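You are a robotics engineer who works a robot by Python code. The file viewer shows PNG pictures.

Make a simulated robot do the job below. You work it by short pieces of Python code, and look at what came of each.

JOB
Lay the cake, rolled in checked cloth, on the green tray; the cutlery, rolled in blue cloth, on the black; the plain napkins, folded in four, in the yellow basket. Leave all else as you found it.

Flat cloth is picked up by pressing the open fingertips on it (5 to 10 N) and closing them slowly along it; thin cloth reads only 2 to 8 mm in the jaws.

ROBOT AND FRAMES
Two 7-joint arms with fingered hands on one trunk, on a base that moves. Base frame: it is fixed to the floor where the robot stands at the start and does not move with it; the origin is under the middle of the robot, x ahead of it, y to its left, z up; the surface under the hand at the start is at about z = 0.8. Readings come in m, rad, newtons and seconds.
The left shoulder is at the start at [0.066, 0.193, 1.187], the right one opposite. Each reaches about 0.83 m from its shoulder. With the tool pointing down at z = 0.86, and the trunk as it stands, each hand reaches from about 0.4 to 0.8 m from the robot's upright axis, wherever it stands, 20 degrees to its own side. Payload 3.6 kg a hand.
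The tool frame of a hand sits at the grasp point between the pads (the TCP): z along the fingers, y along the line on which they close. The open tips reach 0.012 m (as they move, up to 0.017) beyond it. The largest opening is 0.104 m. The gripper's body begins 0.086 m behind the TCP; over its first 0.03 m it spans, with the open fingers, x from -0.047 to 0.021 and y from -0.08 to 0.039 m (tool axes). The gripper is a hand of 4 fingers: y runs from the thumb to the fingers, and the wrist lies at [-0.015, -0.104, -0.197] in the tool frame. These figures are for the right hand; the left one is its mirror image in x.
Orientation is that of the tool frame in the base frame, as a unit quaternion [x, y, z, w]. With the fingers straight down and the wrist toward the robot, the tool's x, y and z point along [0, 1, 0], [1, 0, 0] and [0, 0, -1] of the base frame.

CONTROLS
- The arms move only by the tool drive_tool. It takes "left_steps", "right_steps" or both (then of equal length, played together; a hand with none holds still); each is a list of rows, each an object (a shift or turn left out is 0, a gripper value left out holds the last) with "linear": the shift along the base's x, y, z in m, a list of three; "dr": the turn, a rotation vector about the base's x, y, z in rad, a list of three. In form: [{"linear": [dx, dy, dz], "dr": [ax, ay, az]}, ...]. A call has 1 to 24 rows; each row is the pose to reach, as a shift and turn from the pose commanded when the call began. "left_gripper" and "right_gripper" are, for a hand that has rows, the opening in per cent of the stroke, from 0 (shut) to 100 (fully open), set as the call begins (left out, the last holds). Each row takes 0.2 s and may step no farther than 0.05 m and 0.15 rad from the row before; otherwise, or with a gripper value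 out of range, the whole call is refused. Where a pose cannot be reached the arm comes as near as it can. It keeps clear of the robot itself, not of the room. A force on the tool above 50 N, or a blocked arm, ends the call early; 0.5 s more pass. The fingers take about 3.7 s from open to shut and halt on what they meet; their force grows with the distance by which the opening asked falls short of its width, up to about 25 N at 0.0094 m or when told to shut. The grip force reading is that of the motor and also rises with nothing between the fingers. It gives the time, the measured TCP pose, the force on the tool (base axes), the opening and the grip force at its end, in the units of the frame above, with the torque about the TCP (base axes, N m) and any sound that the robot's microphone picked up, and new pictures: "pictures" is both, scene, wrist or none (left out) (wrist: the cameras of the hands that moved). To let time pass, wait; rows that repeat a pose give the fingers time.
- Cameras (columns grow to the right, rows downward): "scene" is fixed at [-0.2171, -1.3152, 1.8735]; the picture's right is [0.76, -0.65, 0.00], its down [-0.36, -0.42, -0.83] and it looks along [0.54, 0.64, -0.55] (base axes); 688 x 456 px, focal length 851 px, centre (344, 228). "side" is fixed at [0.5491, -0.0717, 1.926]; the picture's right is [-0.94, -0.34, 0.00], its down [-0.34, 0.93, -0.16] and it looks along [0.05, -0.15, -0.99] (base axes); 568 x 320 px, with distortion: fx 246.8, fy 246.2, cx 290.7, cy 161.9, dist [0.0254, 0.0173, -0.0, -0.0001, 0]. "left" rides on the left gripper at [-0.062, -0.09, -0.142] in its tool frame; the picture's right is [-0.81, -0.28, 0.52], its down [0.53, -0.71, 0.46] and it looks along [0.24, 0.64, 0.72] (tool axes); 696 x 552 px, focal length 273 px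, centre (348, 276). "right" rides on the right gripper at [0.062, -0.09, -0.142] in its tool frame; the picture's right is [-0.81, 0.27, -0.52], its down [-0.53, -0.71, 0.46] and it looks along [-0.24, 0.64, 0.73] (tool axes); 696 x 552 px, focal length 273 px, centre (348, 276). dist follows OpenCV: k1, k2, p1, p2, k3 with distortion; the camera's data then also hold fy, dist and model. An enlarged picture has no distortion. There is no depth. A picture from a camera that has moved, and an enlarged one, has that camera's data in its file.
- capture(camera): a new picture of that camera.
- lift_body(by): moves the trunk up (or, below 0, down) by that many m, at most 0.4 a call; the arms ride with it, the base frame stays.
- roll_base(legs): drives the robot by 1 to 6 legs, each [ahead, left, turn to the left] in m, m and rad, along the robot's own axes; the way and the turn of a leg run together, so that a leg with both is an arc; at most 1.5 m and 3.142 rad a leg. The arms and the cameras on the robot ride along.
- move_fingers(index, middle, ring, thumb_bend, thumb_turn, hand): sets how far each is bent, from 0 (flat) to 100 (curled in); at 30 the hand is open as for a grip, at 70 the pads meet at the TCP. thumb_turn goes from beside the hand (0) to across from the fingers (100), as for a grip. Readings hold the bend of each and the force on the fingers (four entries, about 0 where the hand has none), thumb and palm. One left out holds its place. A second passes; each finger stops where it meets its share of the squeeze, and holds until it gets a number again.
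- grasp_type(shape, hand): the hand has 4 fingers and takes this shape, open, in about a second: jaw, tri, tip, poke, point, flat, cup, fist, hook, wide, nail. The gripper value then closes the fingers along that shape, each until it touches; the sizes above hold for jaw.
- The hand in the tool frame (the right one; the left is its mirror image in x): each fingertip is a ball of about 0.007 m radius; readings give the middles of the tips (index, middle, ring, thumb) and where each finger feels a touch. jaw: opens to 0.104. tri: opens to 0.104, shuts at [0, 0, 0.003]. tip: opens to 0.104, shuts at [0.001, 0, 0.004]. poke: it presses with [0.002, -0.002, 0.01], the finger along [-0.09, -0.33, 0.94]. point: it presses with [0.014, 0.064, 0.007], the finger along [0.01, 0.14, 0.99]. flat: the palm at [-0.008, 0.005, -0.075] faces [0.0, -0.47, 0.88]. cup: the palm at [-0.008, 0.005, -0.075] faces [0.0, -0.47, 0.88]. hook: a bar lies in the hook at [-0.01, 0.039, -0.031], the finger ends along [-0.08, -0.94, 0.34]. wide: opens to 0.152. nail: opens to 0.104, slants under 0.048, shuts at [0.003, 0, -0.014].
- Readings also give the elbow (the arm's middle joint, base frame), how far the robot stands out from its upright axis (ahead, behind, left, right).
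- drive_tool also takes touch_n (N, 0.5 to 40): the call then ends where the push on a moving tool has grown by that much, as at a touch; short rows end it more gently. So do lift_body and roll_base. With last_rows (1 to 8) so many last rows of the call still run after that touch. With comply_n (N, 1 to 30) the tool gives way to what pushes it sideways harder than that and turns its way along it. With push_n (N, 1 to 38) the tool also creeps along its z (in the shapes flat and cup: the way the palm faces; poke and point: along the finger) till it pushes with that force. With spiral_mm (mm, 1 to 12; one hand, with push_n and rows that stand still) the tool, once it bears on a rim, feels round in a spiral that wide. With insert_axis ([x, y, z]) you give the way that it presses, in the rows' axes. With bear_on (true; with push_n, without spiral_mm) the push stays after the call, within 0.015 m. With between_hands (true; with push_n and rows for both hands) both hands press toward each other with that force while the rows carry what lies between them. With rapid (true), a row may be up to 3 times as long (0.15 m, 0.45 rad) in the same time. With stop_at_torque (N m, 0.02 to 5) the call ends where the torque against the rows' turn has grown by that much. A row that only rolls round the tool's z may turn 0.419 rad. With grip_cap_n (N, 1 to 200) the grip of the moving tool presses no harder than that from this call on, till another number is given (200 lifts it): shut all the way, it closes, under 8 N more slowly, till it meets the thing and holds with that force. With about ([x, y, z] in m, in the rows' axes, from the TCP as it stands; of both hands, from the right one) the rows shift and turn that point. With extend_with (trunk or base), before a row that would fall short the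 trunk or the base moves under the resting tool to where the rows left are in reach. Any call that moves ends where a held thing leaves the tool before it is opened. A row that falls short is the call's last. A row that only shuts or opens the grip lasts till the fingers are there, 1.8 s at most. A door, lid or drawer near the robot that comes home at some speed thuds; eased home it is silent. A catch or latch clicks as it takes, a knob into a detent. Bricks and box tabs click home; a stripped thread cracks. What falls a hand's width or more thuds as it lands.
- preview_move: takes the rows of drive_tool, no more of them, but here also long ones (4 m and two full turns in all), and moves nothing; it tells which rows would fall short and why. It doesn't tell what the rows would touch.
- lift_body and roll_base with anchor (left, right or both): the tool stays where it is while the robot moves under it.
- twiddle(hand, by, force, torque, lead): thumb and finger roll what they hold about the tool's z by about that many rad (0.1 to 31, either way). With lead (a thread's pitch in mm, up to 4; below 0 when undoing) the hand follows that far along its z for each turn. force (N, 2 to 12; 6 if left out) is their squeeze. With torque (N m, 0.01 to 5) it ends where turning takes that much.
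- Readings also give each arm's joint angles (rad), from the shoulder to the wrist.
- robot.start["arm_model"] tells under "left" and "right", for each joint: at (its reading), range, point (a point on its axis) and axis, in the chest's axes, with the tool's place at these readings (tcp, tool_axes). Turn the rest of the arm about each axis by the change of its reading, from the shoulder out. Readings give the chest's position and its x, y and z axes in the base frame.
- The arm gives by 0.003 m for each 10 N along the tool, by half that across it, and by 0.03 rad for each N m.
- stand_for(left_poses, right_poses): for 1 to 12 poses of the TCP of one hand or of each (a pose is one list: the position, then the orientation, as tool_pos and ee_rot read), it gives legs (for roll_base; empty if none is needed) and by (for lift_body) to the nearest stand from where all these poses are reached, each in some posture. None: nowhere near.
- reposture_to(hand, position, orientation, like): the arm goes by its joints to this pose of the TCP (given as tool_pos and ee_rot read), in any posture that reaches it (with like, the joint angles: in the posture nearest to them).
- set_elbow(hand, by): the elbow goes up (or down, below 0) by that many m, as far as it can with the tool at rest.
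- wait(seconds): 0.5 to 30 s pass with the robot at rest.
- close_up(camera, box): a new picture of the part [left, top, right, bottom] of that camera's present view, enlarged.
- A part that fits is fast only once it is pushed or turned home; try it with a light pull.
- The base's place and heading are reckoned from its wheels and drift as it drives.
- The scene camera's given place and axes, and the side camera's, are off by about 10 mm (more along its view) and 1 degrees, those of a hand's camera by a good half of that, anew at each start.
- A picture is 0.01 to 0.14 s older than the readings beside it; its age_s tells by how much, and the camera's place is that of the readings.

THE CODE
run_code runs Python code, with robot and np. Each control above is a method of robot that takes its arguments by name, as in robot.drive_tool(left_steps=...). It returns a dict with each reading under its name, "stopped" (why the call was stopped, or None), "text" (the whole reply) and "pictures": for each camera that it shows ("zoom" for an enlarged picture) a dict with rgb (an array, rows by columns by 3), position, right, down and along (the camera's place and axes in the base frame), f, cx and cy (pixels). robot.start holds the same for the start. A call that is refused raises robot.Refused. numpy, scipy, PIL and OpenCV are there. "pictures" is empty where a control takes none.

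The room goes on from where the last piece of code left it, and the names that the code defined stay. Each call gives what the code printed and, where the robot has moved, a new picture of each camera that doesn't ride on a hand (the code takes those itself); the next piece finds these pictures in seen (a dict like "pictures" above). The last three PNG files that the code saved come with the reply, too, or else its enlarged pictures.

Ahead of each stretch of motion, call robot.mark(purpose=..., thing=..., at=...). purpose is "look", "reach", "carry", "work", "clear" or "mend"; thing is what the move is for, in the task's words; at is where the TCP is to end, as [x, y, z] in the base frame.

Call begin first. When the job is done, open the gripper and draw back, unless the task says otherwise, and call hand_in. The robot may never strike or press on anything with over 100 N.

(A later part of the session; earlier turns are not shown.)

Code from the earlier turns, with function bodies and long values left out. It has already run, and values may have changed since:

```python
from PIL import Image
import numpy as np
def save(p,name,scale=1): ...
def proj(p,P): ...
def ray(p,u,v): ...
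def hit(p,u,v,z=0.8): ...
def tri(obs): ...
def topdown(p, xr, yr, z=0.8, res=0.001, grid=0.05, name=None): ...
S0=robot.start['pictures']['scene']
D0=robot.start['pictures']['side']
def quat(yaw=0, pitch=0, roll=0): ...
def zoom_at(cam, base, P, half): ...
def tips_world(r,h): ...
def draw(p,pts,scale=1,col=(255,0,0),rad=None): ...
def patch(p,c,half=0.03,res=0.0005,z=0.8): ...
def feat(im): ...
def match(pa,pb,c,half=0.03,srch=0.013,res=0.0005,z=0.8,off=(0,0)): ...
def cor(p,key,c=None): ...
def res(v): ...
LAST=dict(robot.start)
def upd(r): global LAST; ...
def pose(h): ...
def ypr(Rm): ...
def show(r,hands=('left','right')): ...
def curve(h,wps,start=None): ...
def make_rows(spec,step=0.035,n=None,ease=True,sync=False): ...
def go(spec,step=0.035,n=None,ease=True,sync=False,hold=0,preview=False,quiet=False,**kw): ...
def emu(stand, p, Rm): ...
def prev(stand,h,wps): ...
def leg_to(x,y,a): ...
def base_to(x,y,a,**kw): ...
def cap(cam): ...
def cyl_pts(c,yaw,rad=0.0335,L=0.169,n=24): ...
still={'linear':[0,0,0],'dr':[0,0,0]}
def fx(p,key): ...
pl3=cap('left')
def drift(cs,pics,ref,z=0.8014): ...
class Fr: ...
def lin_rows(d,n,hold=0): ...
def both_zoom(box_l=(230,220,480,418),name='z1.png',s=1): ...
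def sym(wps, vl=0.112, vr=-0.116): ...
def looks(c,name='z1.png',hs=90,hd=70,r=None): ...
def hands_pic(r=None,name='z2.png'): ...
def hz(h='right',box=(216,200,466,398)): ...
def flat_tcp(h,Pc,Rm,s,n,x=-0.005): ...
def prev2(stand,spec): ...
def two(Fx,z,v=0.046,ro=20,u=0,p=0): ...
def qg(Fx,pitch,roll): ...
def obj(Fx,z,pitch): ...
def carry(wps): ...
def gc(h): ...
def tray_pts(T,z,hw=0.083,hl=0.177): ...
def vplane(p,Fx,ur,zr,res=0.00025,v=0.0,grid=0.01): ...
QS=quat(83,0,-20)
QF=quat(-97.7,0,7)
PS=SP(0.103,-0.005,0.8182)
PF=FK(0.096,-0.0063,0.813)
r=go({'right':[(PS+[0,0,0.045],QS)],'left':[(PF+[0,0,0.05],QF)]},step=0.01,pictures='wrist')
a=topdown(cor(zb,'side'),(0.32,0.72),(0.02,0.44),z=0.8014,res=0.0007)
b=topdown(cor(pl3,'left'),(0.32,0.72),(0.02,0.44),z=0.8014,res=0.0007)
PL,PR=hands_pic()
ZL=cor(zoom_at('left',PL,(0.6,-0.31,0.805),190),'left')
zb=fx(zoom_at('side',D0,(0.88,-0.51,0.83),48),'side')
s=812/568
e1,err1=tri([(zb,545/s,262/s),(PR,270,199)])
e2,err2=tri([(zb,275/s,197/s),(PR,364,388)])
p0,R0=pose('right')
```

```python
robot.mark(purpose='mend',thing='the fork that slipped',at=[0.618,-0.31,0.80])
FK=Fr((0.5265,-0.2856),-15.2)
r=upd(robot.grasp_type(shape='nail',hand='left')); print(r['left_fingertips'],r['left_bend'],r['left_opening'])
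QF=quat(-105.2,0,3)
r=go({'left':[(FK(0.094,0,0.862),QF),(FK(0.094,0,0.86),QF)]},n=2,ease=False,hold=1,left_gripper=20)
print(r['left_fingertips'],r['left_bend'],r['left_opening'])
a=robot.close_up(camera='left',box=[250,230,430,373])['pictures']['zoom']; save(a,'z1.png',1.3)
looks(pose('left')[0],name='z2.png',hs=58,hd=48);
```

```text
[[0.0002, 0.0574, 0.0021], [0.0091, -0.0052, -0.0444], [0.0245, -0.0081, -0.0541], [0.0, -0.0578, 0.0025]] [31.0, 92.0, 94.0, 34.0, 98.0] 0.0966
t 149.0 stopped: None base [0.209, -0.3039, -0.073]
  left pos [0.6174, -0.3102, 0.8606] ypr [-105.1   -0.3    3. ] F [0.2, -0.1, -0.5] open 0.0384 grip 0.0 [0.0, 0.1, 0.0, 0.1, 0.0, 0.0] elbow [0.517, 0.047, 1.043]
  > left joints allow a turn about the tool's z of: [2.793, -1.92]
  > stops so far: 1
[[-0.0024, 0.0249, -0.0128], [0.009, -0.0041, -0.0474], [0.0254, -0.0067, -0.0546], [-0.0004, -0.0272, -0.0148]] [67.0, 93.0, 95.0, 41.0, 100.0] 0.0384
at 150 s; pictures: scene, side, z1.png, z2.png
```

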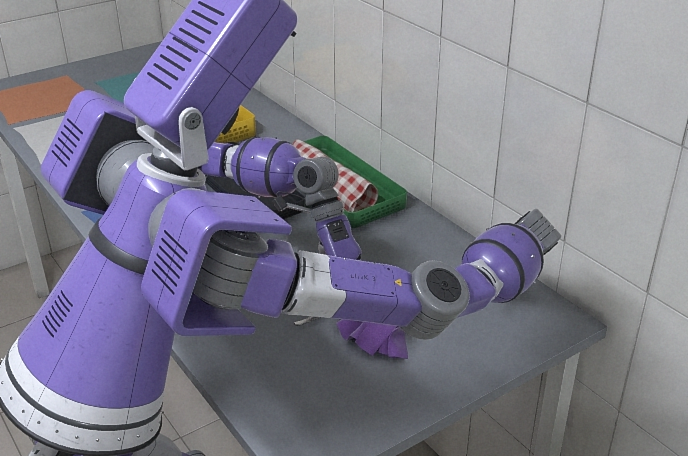

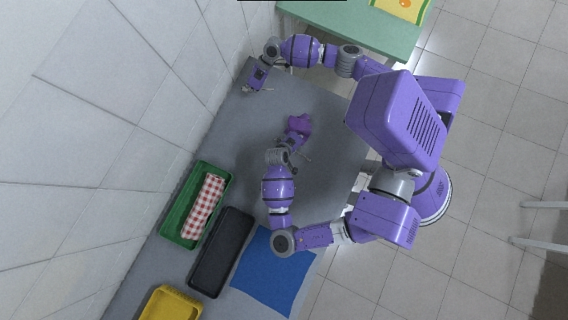

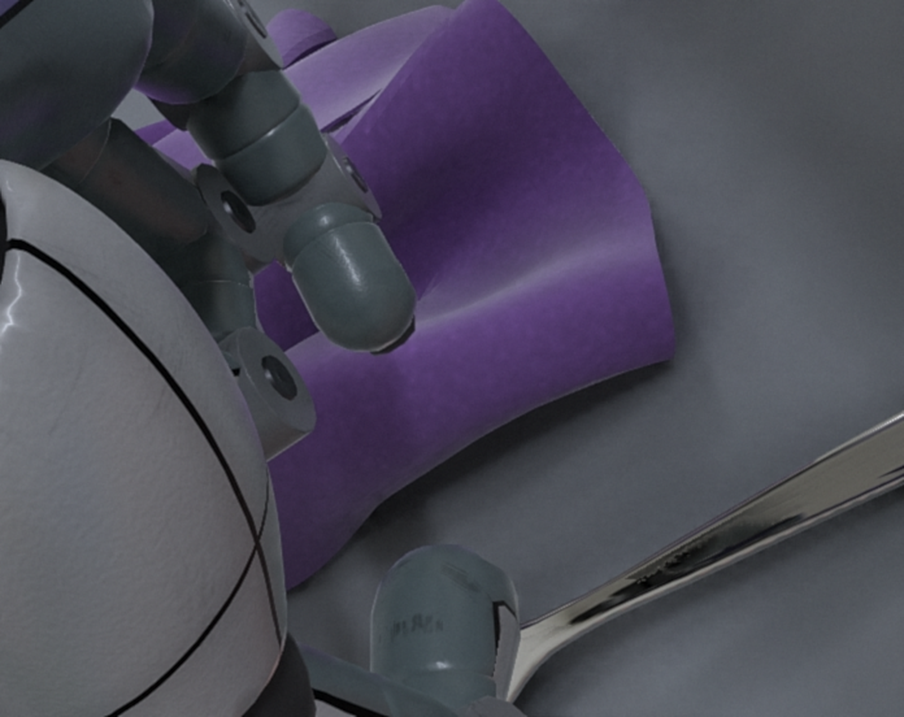

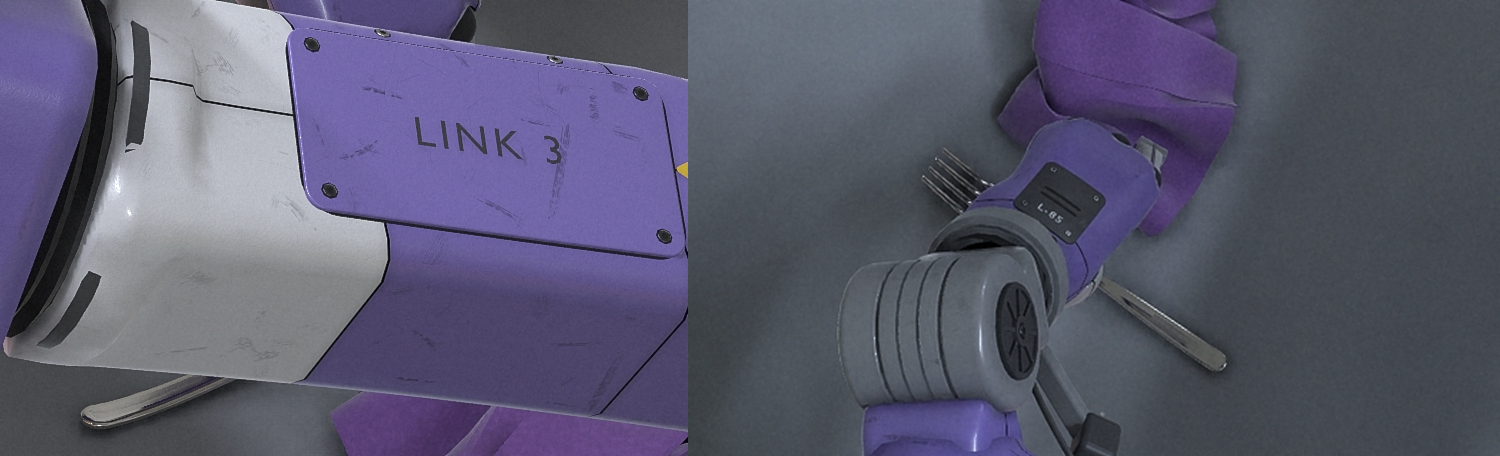

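```python
PF=FK(0.094,0.0,0.7992)
r=go({'left':[(FK(0.094,0,0.82),QF),(PF,QF)]},step=0.014)
print(r['left_fingertips'],r['left_opening'])
a=robot.close_up(camera='left',box=[250,230,430,373])['pictures']['zoom']
r=upd(robot.drive_tool(left_steps=[still]*2,left_gripper=0,grip_cap_n=6)); show(r,['left']); print(r.get('left_touch'),r['left_fingertips'])
b=robot.close_up(camera='left',box=[250,230,430,373])['pictures']['zoom']
Image.fromarray(np.hstack([a['rgb'],b['rgb']]).astype(np.uint8)).save('z1.png')
```

```text
t 151.4 stopped: None base [0.209, -0.3039, -0.073]
  left pos [0.6172, -0.3105, 0.7985] ypr [-105.1   -0.2    3. ] F [0.0, -0.2, -0.3] open 0.0225 grip 0.1 [0.1, 0.1, 0.0, 0.1, 0.0, 0.1] elbow [0.505, 0.04, 1.018]
  > left joints allow a turn about the tool's z of: [2.793, -2.967]
  > stops so far: 1
[[-0.003, 0.0182, -0.0145], [0.009, -0.0041, -0.0474], [0.0254, -0.0067, -0.0546], [-0.0021, -0.0191, -0.0155]] 0.0225
t 153.3 stopped: None base [0.209, -0.3039, -0.073]
  left pos [0.6171, -0.3107, 0.7996] ypr [-104.9   -0.3    3. ] F [0.1, 0.2, 1.5] open 0.0027 grip 6.5 [5.4, 0.0, 0.0, 0.1, 4.8, 0.0] elbow [0.505, 0.04, 1.018]
  > left joints allow a turn about the tool's z of: [2.793, -2.967]
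  > stops so far: 1
[[-0.0035, 0.0009, -0.0101], None, None, [-0.0037, -0.0052, -0.0102]] [[-0.0039, 0.0054, -0.0142], [0.0076, -0.0039, -0.0546], [0.0253, -0.0071, -0.0606], [-0.0033, -0.0114, -0.0163]]
at 153 s; pictures: scene, side, z1.png
```

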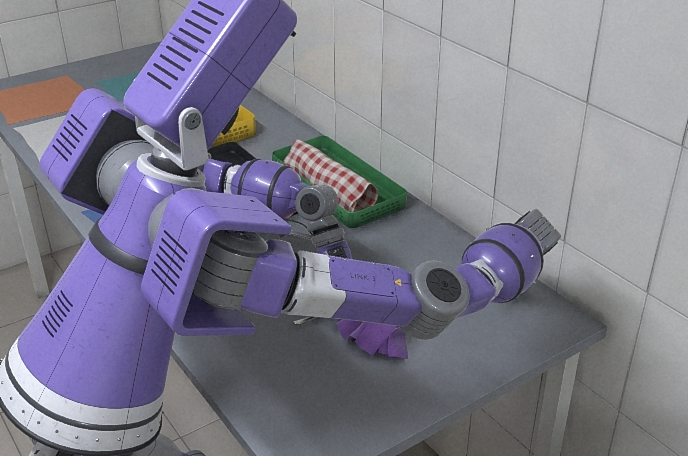

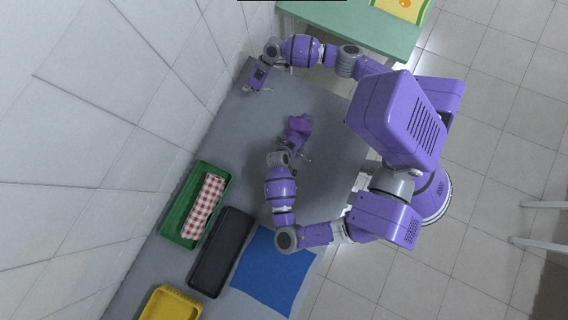

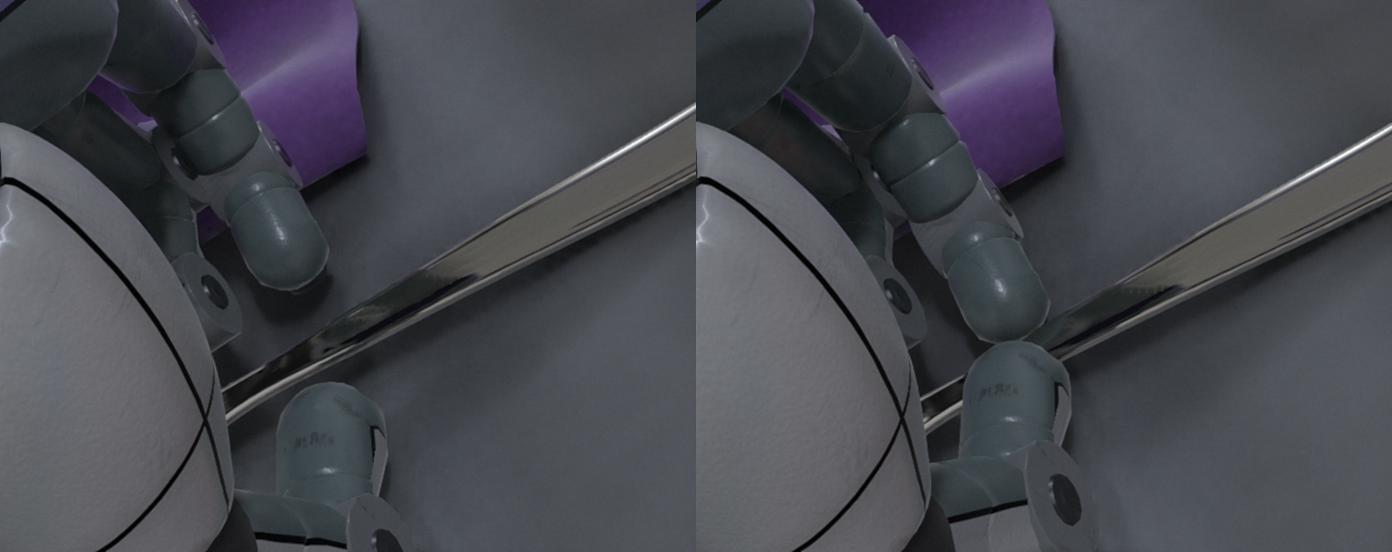

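```python
r=upd(robot.drive_tool(left_steps=lin_rows([0,0,0.024],4))); show(r,['left']); print(r.get('left_touch'),r['left_fingertips'])
a=robot.close_up(camera='left',box=[200,170,560,455])['pictures']['zoom']; b=robot.close_up(camera='right',box=[136,170,496,455])['pictures']['zoom']
Image.fromarray(np.hstack([a['rgb'],b['rgb']]).astype(np.uint8)).save('z1.png'); print(r.get('right_touch'))
```

```text
t 154.5 stopped: None base [0.209, -0.3039, -0.073]
  left pos [0.617, -0.3105, 0.823] ypr [-104.9   -0.3    3. ] F [0.3, -0.1, -1.1] open 0.0021 grip 6.0 [5.5, 0.1, 0.0, 0.0, 4.4, 0.0] elbow [0.509, 0.043, 1.026]
  > left joints allow a turn about the tool's z of: [2.793, -2.793]
  > stops so far: 1
[[-0.0021, 0.0003, -0.009], None, None, [-0.0033, -0.0063, -0.0079]] [[-0.0039, 0.0054, -0.0142], [0.0083, -0.0027, -0.0593], [0.0256, -0.004, -0.0659], [-0.0036, -0.0119, -0.0146]]
[[0.0051, 0.0041, 0.0034], None, None, [0.002, -0.0023, 0.0046]]
at 155 s; pictures: scene, side, z1.png
```

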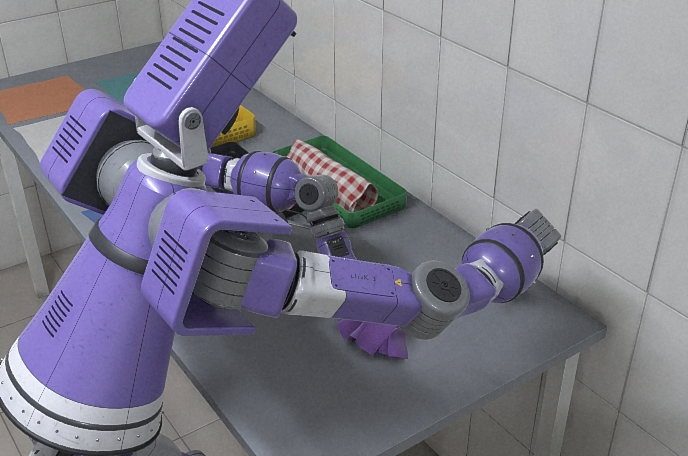

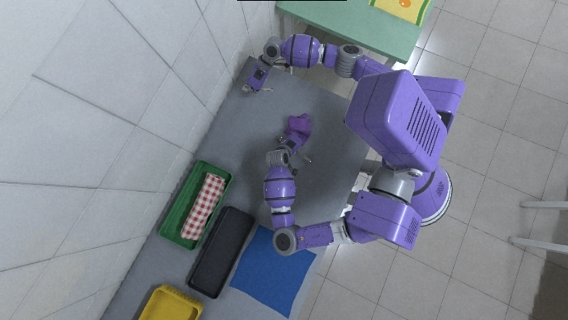

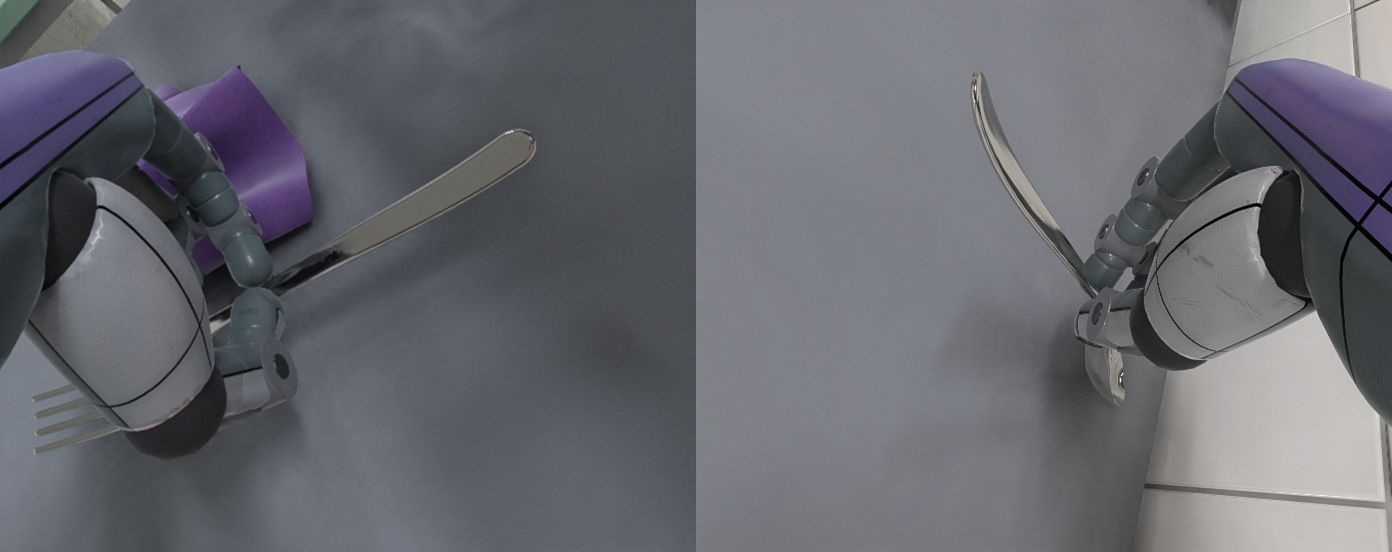

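```python
robot.mark(purpose='mend',thing='the spoon that pivoted',at=[0.88,-0.513,0.807])
r=go({'right':[((0.870,-0.5112,0.84),QS),((0.867,-0.511,0.8195),QS)]},step=0.012)
r=upd(robot.drive_tool(right_steps=[still],right_gripper=20))
QS2=quat(83,0,-12)
r=go({'right':[((0.867,-0.511,0.84),QS),((0.873,-0.512,0.855),QS2)]},step=0.018,ease=False,n=3)
r=upd(robot.grasp_type(shape='nail',hand='right'))
r=upd(robot.drive_tool(right_steps=[still],right_gripper=20,pictures='wrist')); show(r); print(r['right_fingertips'])
PR=cor(r['pictures']['right'],'right'); ZR=cor(zoom_at('right',PR,(0.86,-0.51,0.81),170),'right'); save(ZR,'z1.png',1.3)
Image.fromarray(topdown(ZR,(0.74,0.99),(-0.57,-0.45),z=0.812,res=0.0003,grid=0.02)).save('z2.png')
za,zb=looks((0.88,-0.51,0.83),hs=58,hd=48,name='z3.png')
```

```text
t 156.2 stopped: None base [0.209, -0.3039, -0.073]
  right pos [0.8677, -0.5112, 0.8197] ypr [ 82.8   0.3 -20. ] F [0.4, -0.9, 0.5] open 0.0 grip 2.7 [0.1, 0.1, 0.1, 0.0, 0.0, 0.0] elbow [0.517, -0.632, 1.056]
  > right joints allow a turn about the tool's z of: [3.491, -0.349]
  > stops so far: 1
t 158.2 stopped: None base [0.209, -0.3039, -0.073]
  right pos [0.872, -0.5118, 0.8546] ypr [ 83.2  -0.3 -11.6] F [0.1, -0.6, 0.1] open 0.0213 grip 0.1 [0.0, 0.1, 0.1, 0.0, 0.1, 0.0] elbow [0.549, -0.593, 1.096]
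  > right joints allow a turn about the tool's z of: [3.142, 0.0]
  > stops so far: 1
t 161.4 stopped: None base [0.209, -0.3039, -0.073]
  left pos [0.6169, -0.3106, 0.8226] ypr [-104.9   -0.3    3. ] F [0.1, 0.0, -1.0] open 0.0021 grip 5.5 [5.7, 0.0, 0.0, 0.1, 4.5, 0.0] elbow [0.509, 0.043, 1.026]
  right pos [0.8721, -0.5124, 0.8543] ypr [ 83.1  -0.1 -11.7] F [0.2, -0.6, 0.3] open 0.021 grip 0.1 [0.0, 0.1, 0.1, 0.0, 0.1, 0.0] elbow [0.549, -0.594, 1.095]
  > right joints allow a turn about the tool's z of: [3.142, 0.0]
  > stops so far: 1
[[0.0033, 0.0181, -0.0138], [-0.009, -0.004, -0.0467], [-0.0248, -0.0064, -0.0548], [0.0017, -0.0177, -0.0144]]
at 161 s; pictures: scene, side, z1.png, z2.png, z3.png
```

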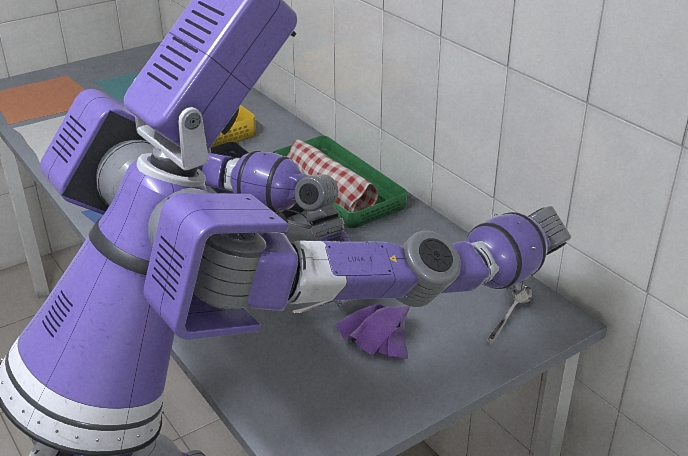

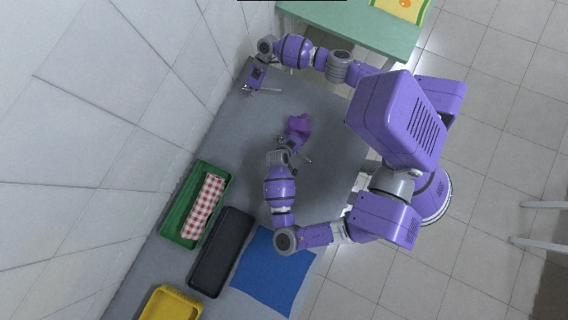

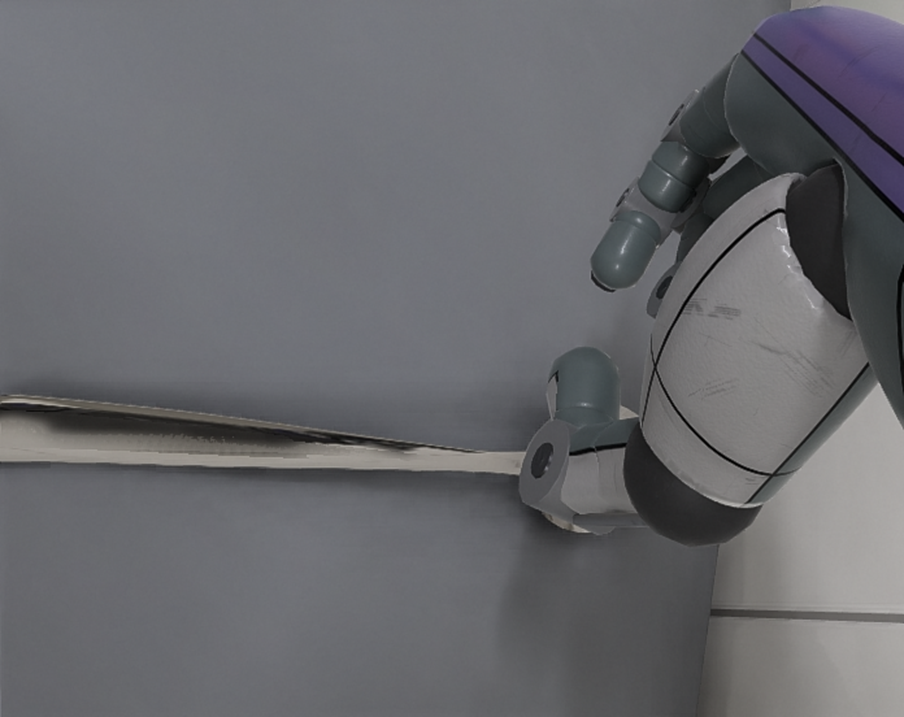

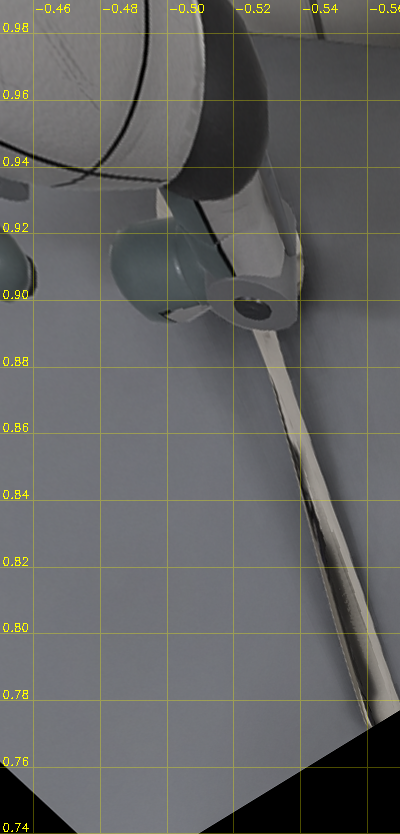

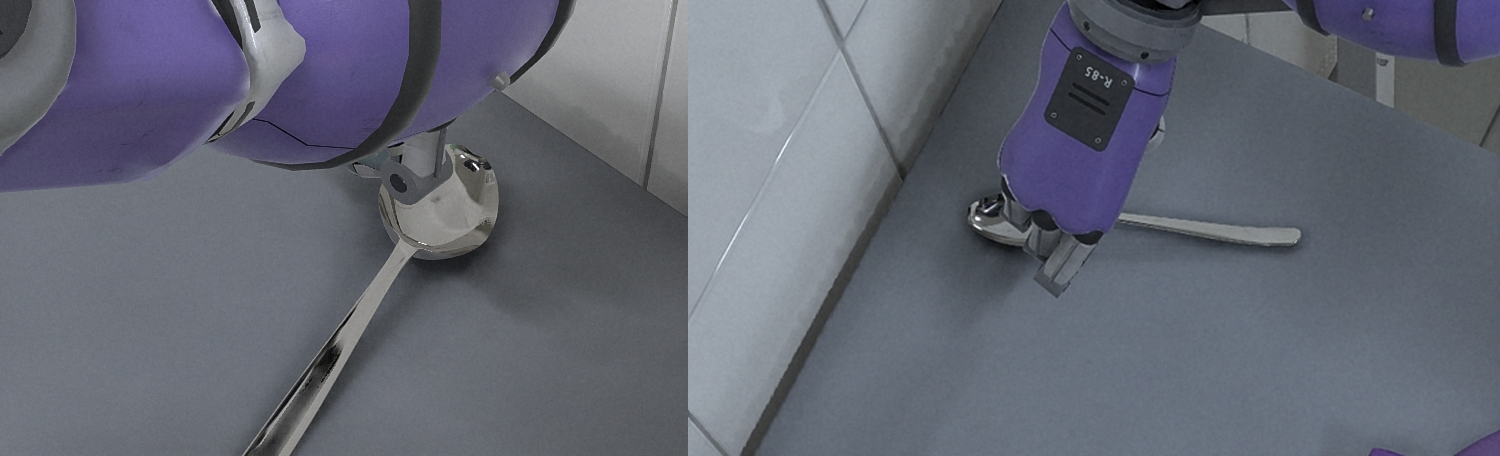

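```python
PR=cor(cap('right'),'right')
za=fx(zoom_at('scene',S0,(0.85,-0.54,0.81),58),'scene'); zb=fx(zoom_at('side',D0,(0.85,-0.54,0.81),48),'side')
ims=[topdown(p,(0.74,0.97),(-0.60,-0.48),z=0.812,res=0.0003,grid=0.02) for p in (zb,za,PR)]
Image.fromarray(np.hstack(ims)).save('z1.png')
```

```text
at 161 s; pictures: z1.png
```

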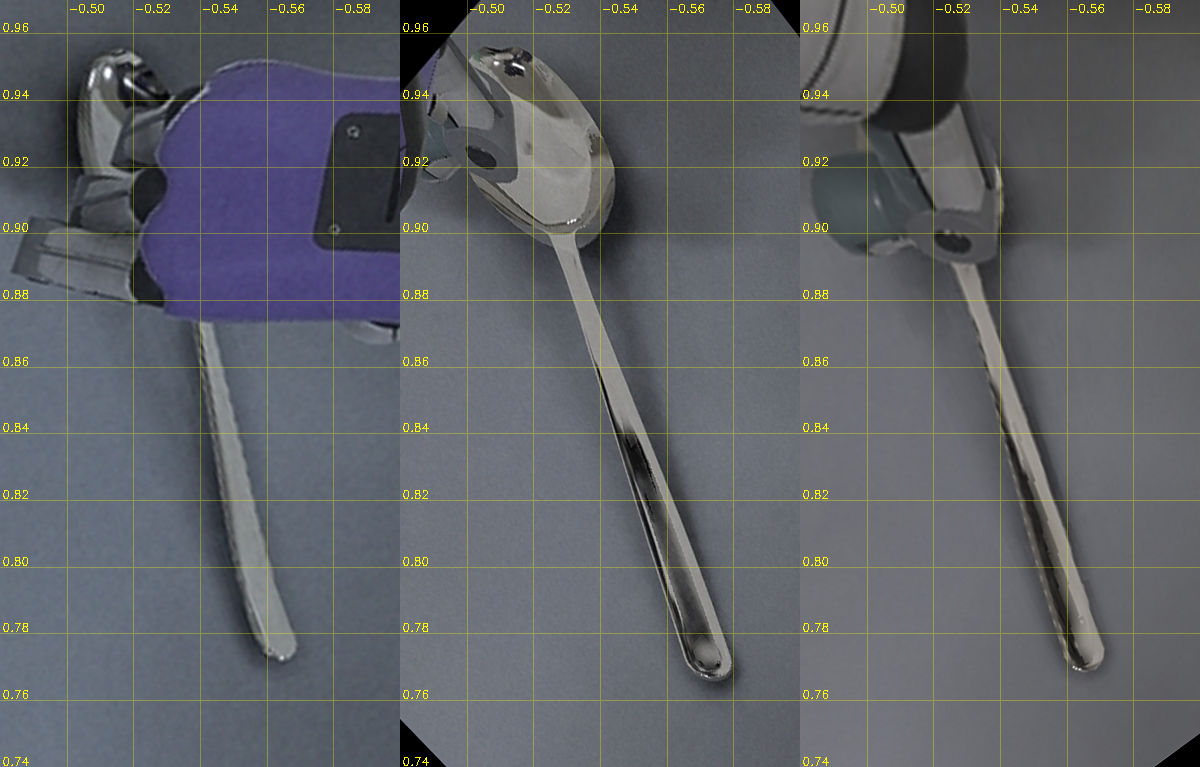

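```python
def replane(p,P,z):
    d=np.array(P,float)-p['position']; return p['position']+d*(z-p['position'][2])/d[2]
e=replane(PR,(0.769,-0.5665,0.812),0.804); n_=replane(PR,(0.88,-0.532,0.812),0.816); print(e,n_,np.linalg.norm(n_-e))
yaw=np.degrees(np.arctan2(*(n_-e)[[1,0]])); SP=Fr(e[:2],yaw); print(yaw)
for y_,t_ in [(102,-28),(98,-22),(92,-18),(88,-15)]:
    Q=quat(y_,0,t_); P=SP(0.114,0,0.8205)-Q.apply([0.0025,0,-0.0142])
    print(y_,t_,end=' '); prev2(None,{'right':[(P+[0,0,0.02],Q),(P,Q)]})
```

```text
[ 0.76904418 -0.56523966  0.804     ] [ 0.87740826 -0.53342885  0.816     ] 0.11357244889413906
16.359863299687465
102 -28 None -> ['right hand would fall short: row 1, 2 (row 1: the arm is stretched; short by 0.016 m and 0.175 rad; the last pose is in reach with the trunk moved by -0.05 m; with extend_with the robot looks for a place from which the rows are in reach)']
98 -22 None -> ['right hand would fall short: row 1, 2 (row 1: the arm is stretched; short by 0.024 m and 0.209 rad; the last pose is in reach with the trunk moved by -0.05 m; with extend_with the robot looks for a place from which the rows are in reach)']
92 -18 None -> ['right hand would fall short: row 1, 2 (row 1: the arm is stretched; short by 0.024 m and 0.122 rad; the last pose is in reach with the trunk moved by -0.05 m; with extend_with the robot looks for a place from which the rows are in reach)']
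88 -15 None -> ['right hand would fall short: row 1, 2 (row 1: the arm is stretched; short by 0.025 m and 0.07 rad; the last pose is in reach with the trunk moved by -0.05 m; with extend_with the robot looks for a place from which the rows are in reach)']
at 161 s; pictures: scene, side
```

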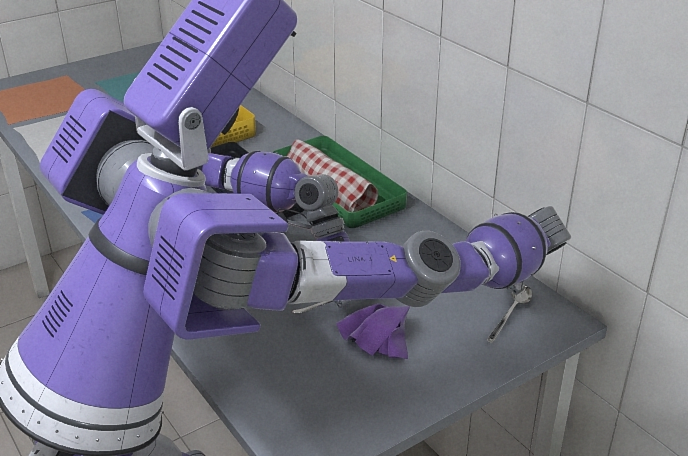

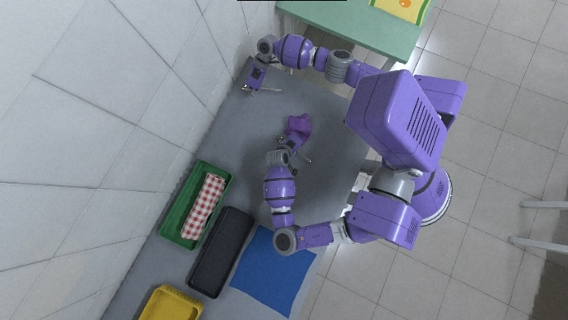

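```python
r=upd(robot.lift_body(by=-0.06,anchor='both')); show(r); print(r['chest position'],r['chest axes'],r['trunk travel left (down, up)'],r['stands out'],r.get('left_touch'))
for y_,t_ in [(105,-8),(103,-14),(100,-18)]:
    Q=quat(y_,0,t_); P=SP(0.114,0,0.8205)-Q.apply([0.0025,0,-0.0142])
    print(y_,t_,end=' '); prev2(None,{'right':[(P+[0,0,0.02],Q),(P,Q)]})
```

```text
t 162.9 stopped: None base [0.209, -0.3039, -0.073]
  left pos [0.6172, -0.3105, 0.8235] ypr [-104.9   -0.2    3.1] F [0.2, -0.1, -0.7] open 0.0018 grip 6.6 [6.2, 0.0, 0.0, 0.0, 5.4, 0.0] elbow [0.528, 0.051, 0.987]
  right pos [0.8722, -0.5123, 0.8556] ypr [ 83.1  -0.1 -11.7] F [0.1, -0.8, 0.2] open 0.0213 grip 0.1 [0.1, 0.0, 0.0, 0.0, 0.0, 0.0] elbow [0.546, -0.638, 1.045]
  > stops so far: 1
[0.2725, -0.309, 1.1363] [[0.8539, -0.0633, -0.5165], [0.0739, 0.9973, 0.0], [0.5151, -0.0381, 0.8563]] [-0.359, 0.177] [0.71, 0.27, 0.45, 0.39] [[-0.0019, 0.0008, -0.0104], None, None, [-0.0037, -0.0058, -0.0091]]
105 -8 None -> ['right hand would fall short: row 1, 2 (row 1: the arm is stretched; short by 0.022 m and 0.227 rad; the last pose is in reach with the trunk moved by -0.2 m; with extend_with the robot looks for a place from which the rows are in reach)']
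103 -14 None -> ['right hand would fall short: row 1, 2 (row 1: the arm is stretched; short by 0.016 m and 0.157 rad; the last pose is in reach with the trunk moved by -0.1 m; with extend_with the robot looks for a place from which the rows are in reach)']
100 -18 None -> ['right hand would fall short: row 1, 2 (row 1: the arm is stretched; short by 0.006 m and 0.052 rad; the last pose is in reach with the trunk moved by -0.05 m; with extend_with the robot looks for a place from which the rows are in reach)']
at 163 s; pictures: scene, side
```

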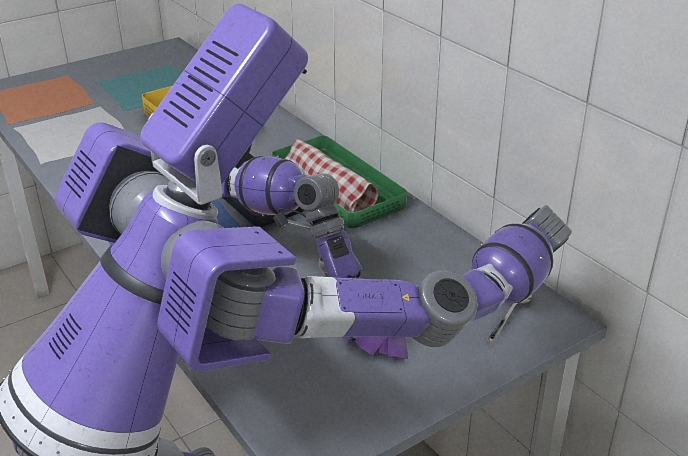

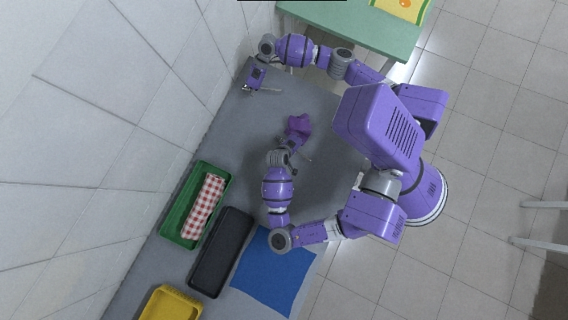

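```python
QS=quat(95,0,-19); PS=SP(0.112,0,0.8203)-QS.apply([0.0025,0,-0.0142])
sp={'right':[(PS+[0,0,0.025],QS),(PS,QS)]}
pv=go(sp,step=0.014,preview=True)
if 'every row is in reach' in pv['text']:
    r=go(sp,step=0.014)
    a=robot.close_up(camera='right',box=[266,230,446,373])['pictures']['zoom']
    r=upd(robot.drive_tool(right_steps=[still]*2,right_gripper=0,grip_cap_n=6)); show(r,['right']); print(r.get('right_touch'),r['right_fingertips'])
    b=robot.close_up(camera='right',box=[266,230,446,373])['pictures']['zoom']
    Image.fromarray(np.hstack([a['rgb'],b['rgb']]).astype(np.uint8)).save('z1.png')
```

```text
10 rows: every row is in reach
right fingertips at the last pose, as now bent (base frame): [[0.875, -0.516, 0.819], [0.877, -0.538, 0.854], [0.89, -0.539, 0.867], [0.879, -0.551, 0.82]]
t 165.3 stopped: None base [0.209, -0.3039, -0.073]
  right pos [0.8835, -0.5332, 0.8065] ypr [ 95.    0.1 -19.1] F [0.5, -0.8, 0.2] open 0.0213 grip 0.0 [0.0, 0.1, 0.1, 0.0, 0.0, 0.0] elbow [0.558, -0.606, 1.039]
  > right joints allow a turn about the tool's z of: [3.84, 0.0]
  > stops so far: 1
t 167.2 stopped: None base [0.209, -0.3039, -0.073]
  right pos [0.8835, -0.533, 0.807] ypr [ 95.1   0.  -19.1] F [0.3, -0.8, 0.7] open 0.0009 grip 5.0 [3.9, 0.0, 0.0, 0.1, 3.4, 0.0] elbow [0.558, -0.606, 1.04]
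  > right joints allow a turn about the tool's z of: [3.84, 0.0]
  > stops so far: 1
[[0.0028, -0.0013, -0.0108], None, None, [0.0042, -0.0043, -0.0118]] [[0.0049, 0.0049, -0.0144], [-0.0087, -0.0037, -0.054], [-0.0248, -0.0069, -0.0605], [0.0029, -0.0107, -0.0159]]
at 167 s; pictures: scene, side, z1.png
```

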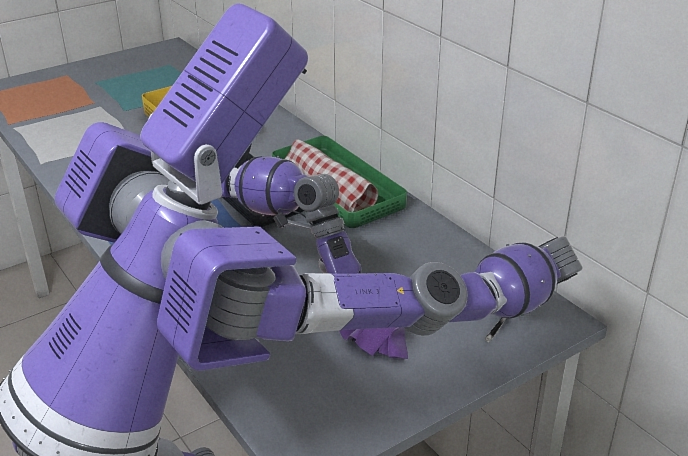

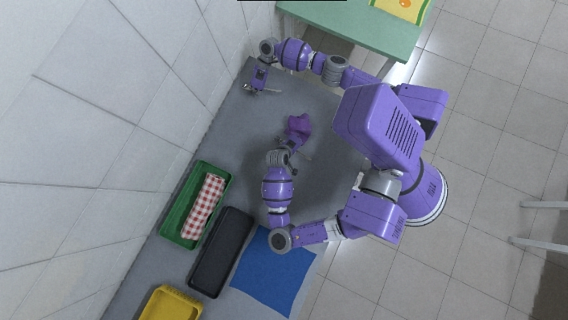

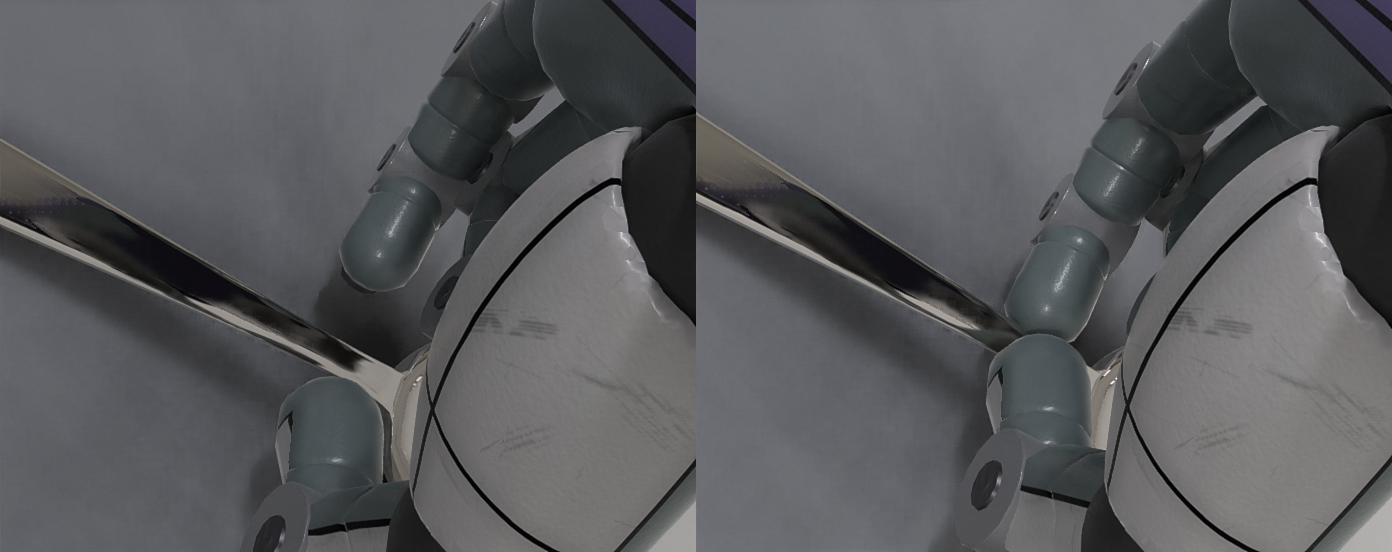

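```python
robot.mark(purpose='carry',thing='the cutlery (fork and spoon)',at=[0.5,0.22,0.805])
r=upd(robot.drive_tool(right_steps=lin_rows([-0.004,0.002,0.032],5))); show(r); print(r.get('right_touch'),r['right_fingertips'])
both_zoom((200,170,560,455),name='z1.png'); za,zb=looks((0.86,-0.54,0.83),hs=70,hd=48,name='z3.png')
```

```text
t 168.6 stopped: None base [0.209, -0.3039, -0.073]
  left pos [0.6168, -0.3106, 0.8225] ypr [-104.9   -0.3    3. ] F [0.2, 0.0, -0.7] open 0.0015 grip 5.4 [5.3, 0.1, 0.0, 0.0, 6.3, 0.1] elbow [0.528, 0.051, 0.986]
  right pos [0.8795, -0.5305, 0.8386] ypr [ 95.1   0.2 -19.2] F [0.3, -1.0, -0.3] open 0.0 grip 2.7 [3.5, 0.0, 0.0, 0.0, 2.6, 0.1] elbow [0.549, -0.629, 1.041]
  > right joints allow a turn about the tool's z of: [3.84, -0.175]
  > stops so far: 1
[[0.0023, -0.0009, -0.01], None, None, [0.0015, -0.006, -0.0079]] [[0.004, 0.0039, -0.0145], [-0.0093, -0.0038, -0.0546], [-0.0259, -0.0054, -0.0617], [0.0015, -0.0117, -0.0155]]
at 169 s; pictures: scene, side, z1.png, z3.png
```

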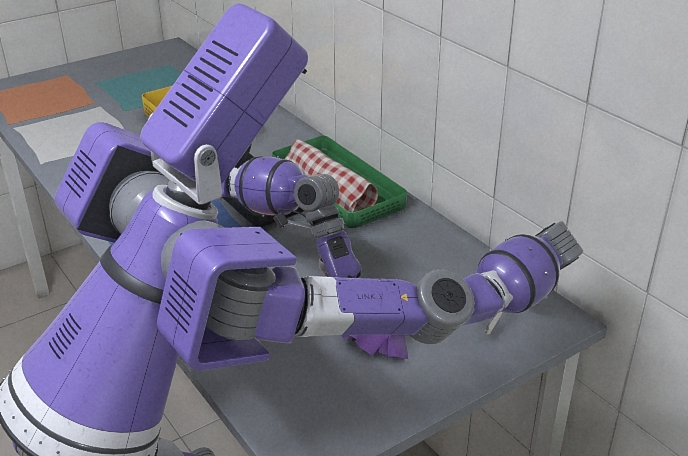

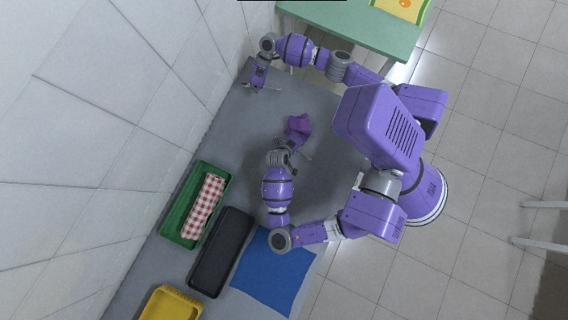

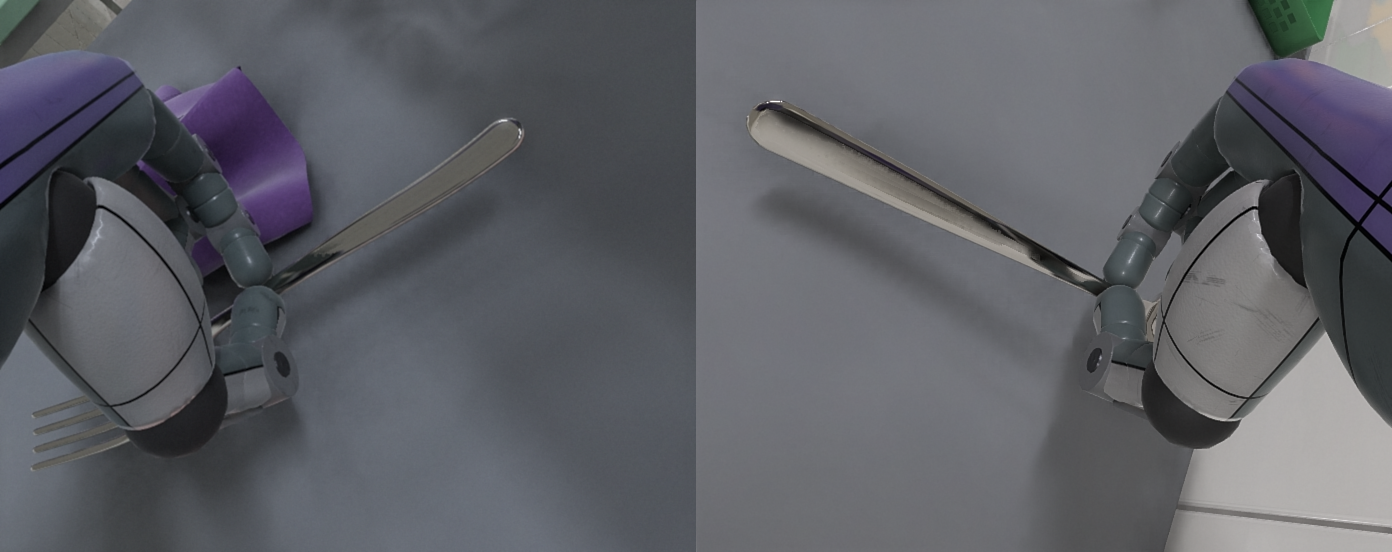

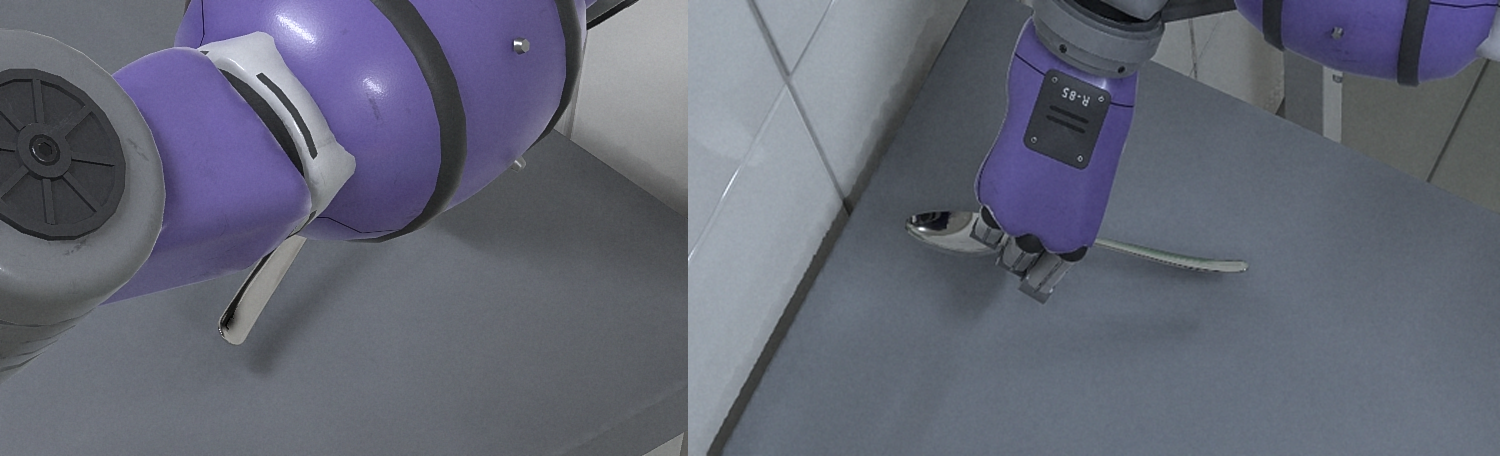

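```python
r=upd(robot.lift_body(by=0.06)); show(r); print(r.get('left_touch'),r.get('right_touch'))
sp={'right':[((0.82,-0.55,0.90),quat(60,0,-19)),((0.73,-0.60,0.895),quat(-12,0,-19))],'left':[((0.66,-0.305,0.885),quat(-60,0,3)),((0.69,-0.31,0.88),quat(-5,0,3))]}
pv=go(sp,step=0.03,preview=True)
if 'every row is in reach' in pv['text'] and r['stopped'] is None:
    r=go(sp,step=0.03,pictures='wrist'); print(r.get('left_touch'),r.get('right_touch'))
    PL,PR=hands_pic(r)
```

```text
t 169.9 stopped: None base [0.209, -0.3039, -0.073]
  left pos [0.6171, -0.3103, 0.8823] ypr [-1.055e+02  1.000e-01  3.100e+00] F [0.4, 0.1, -0.6] open 0.0012 grip 5.9 [5.2, 0.0, 0.1, 0.1, 6.7, 0.0] elbow [0.504, 0.029, 1.01]
  right pos [0.8795, -0.5306, 0.8979] ypr [ 95.1   0.1 -19.2] F [0.1, -0.9, 0.0] open 0.0 grip 2.8 [3.3, 0.0, 0.0, 0.1, 2.4, 0.0] elbow [0.554, -0.587, 1.106]
  > stops so far: 1
[[-0.0032, 0.0003, -0.0086], None, None, [-0.0022, -0.0057, -0.01]] [[0.0029, -0.0007, -0.0098], None, None, [0.002, -0.0063, -0.0077]]
23 rows: every row is in reach
left fingertips at the last pose, as now bent (base frame): [[0.696, -0.315, 0.893], [0.687, -0.305, 0.94], [0.688, -0.287, 0.948], [0.679, -0.313, 0.895]]
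right fingertips at the last pose, as now bent (base frame): [[0.736, -0.593, 0.908], [0.728, -0.591, 0.95], [0.723, -0.603, 0.962], [0.721, -0.591, 0.909]]
t 175.0 stopped: None base [0.209, -0.3039, -0.073]
  right pos [0.7298, -0.6005, 0.8956] ypr [-12.1   0.3 -19. ] F [-0.3, -0.5, 0.3] open 0.0 grip 3.0 [4.0, 0.0, 0.0, 0.0, 3.9, 0.0] elbow [0.409, -0.608, 0.931]
  left pos [0.6903, -0.3103, 0.8804] ypr [-4.8 -0.2  2.8] F [0.0, 0.0, -0.7] open 0.0012 grip 6.0 [6.5, 0.0, 0.0, 0.0, 7.6, 0.0] elbow [0.49, -0.052, 0.954]
  > left joints allow a turn about the tool's z of: [4.014, -0.349]
  > right joints allow a turn about the tool's z of: [1.92, -3.491]
  > stops so far: 1
[[-0.0033, 0.0012, -0.0095], None, None, [-0.0033, -0.006, -0.0096]] [[0.0027, -0.0008, -0.0106], None, None, [0.0014, -0.0053, -0.0096]]
at 175 s; pictures: scene, side, z2.png
```

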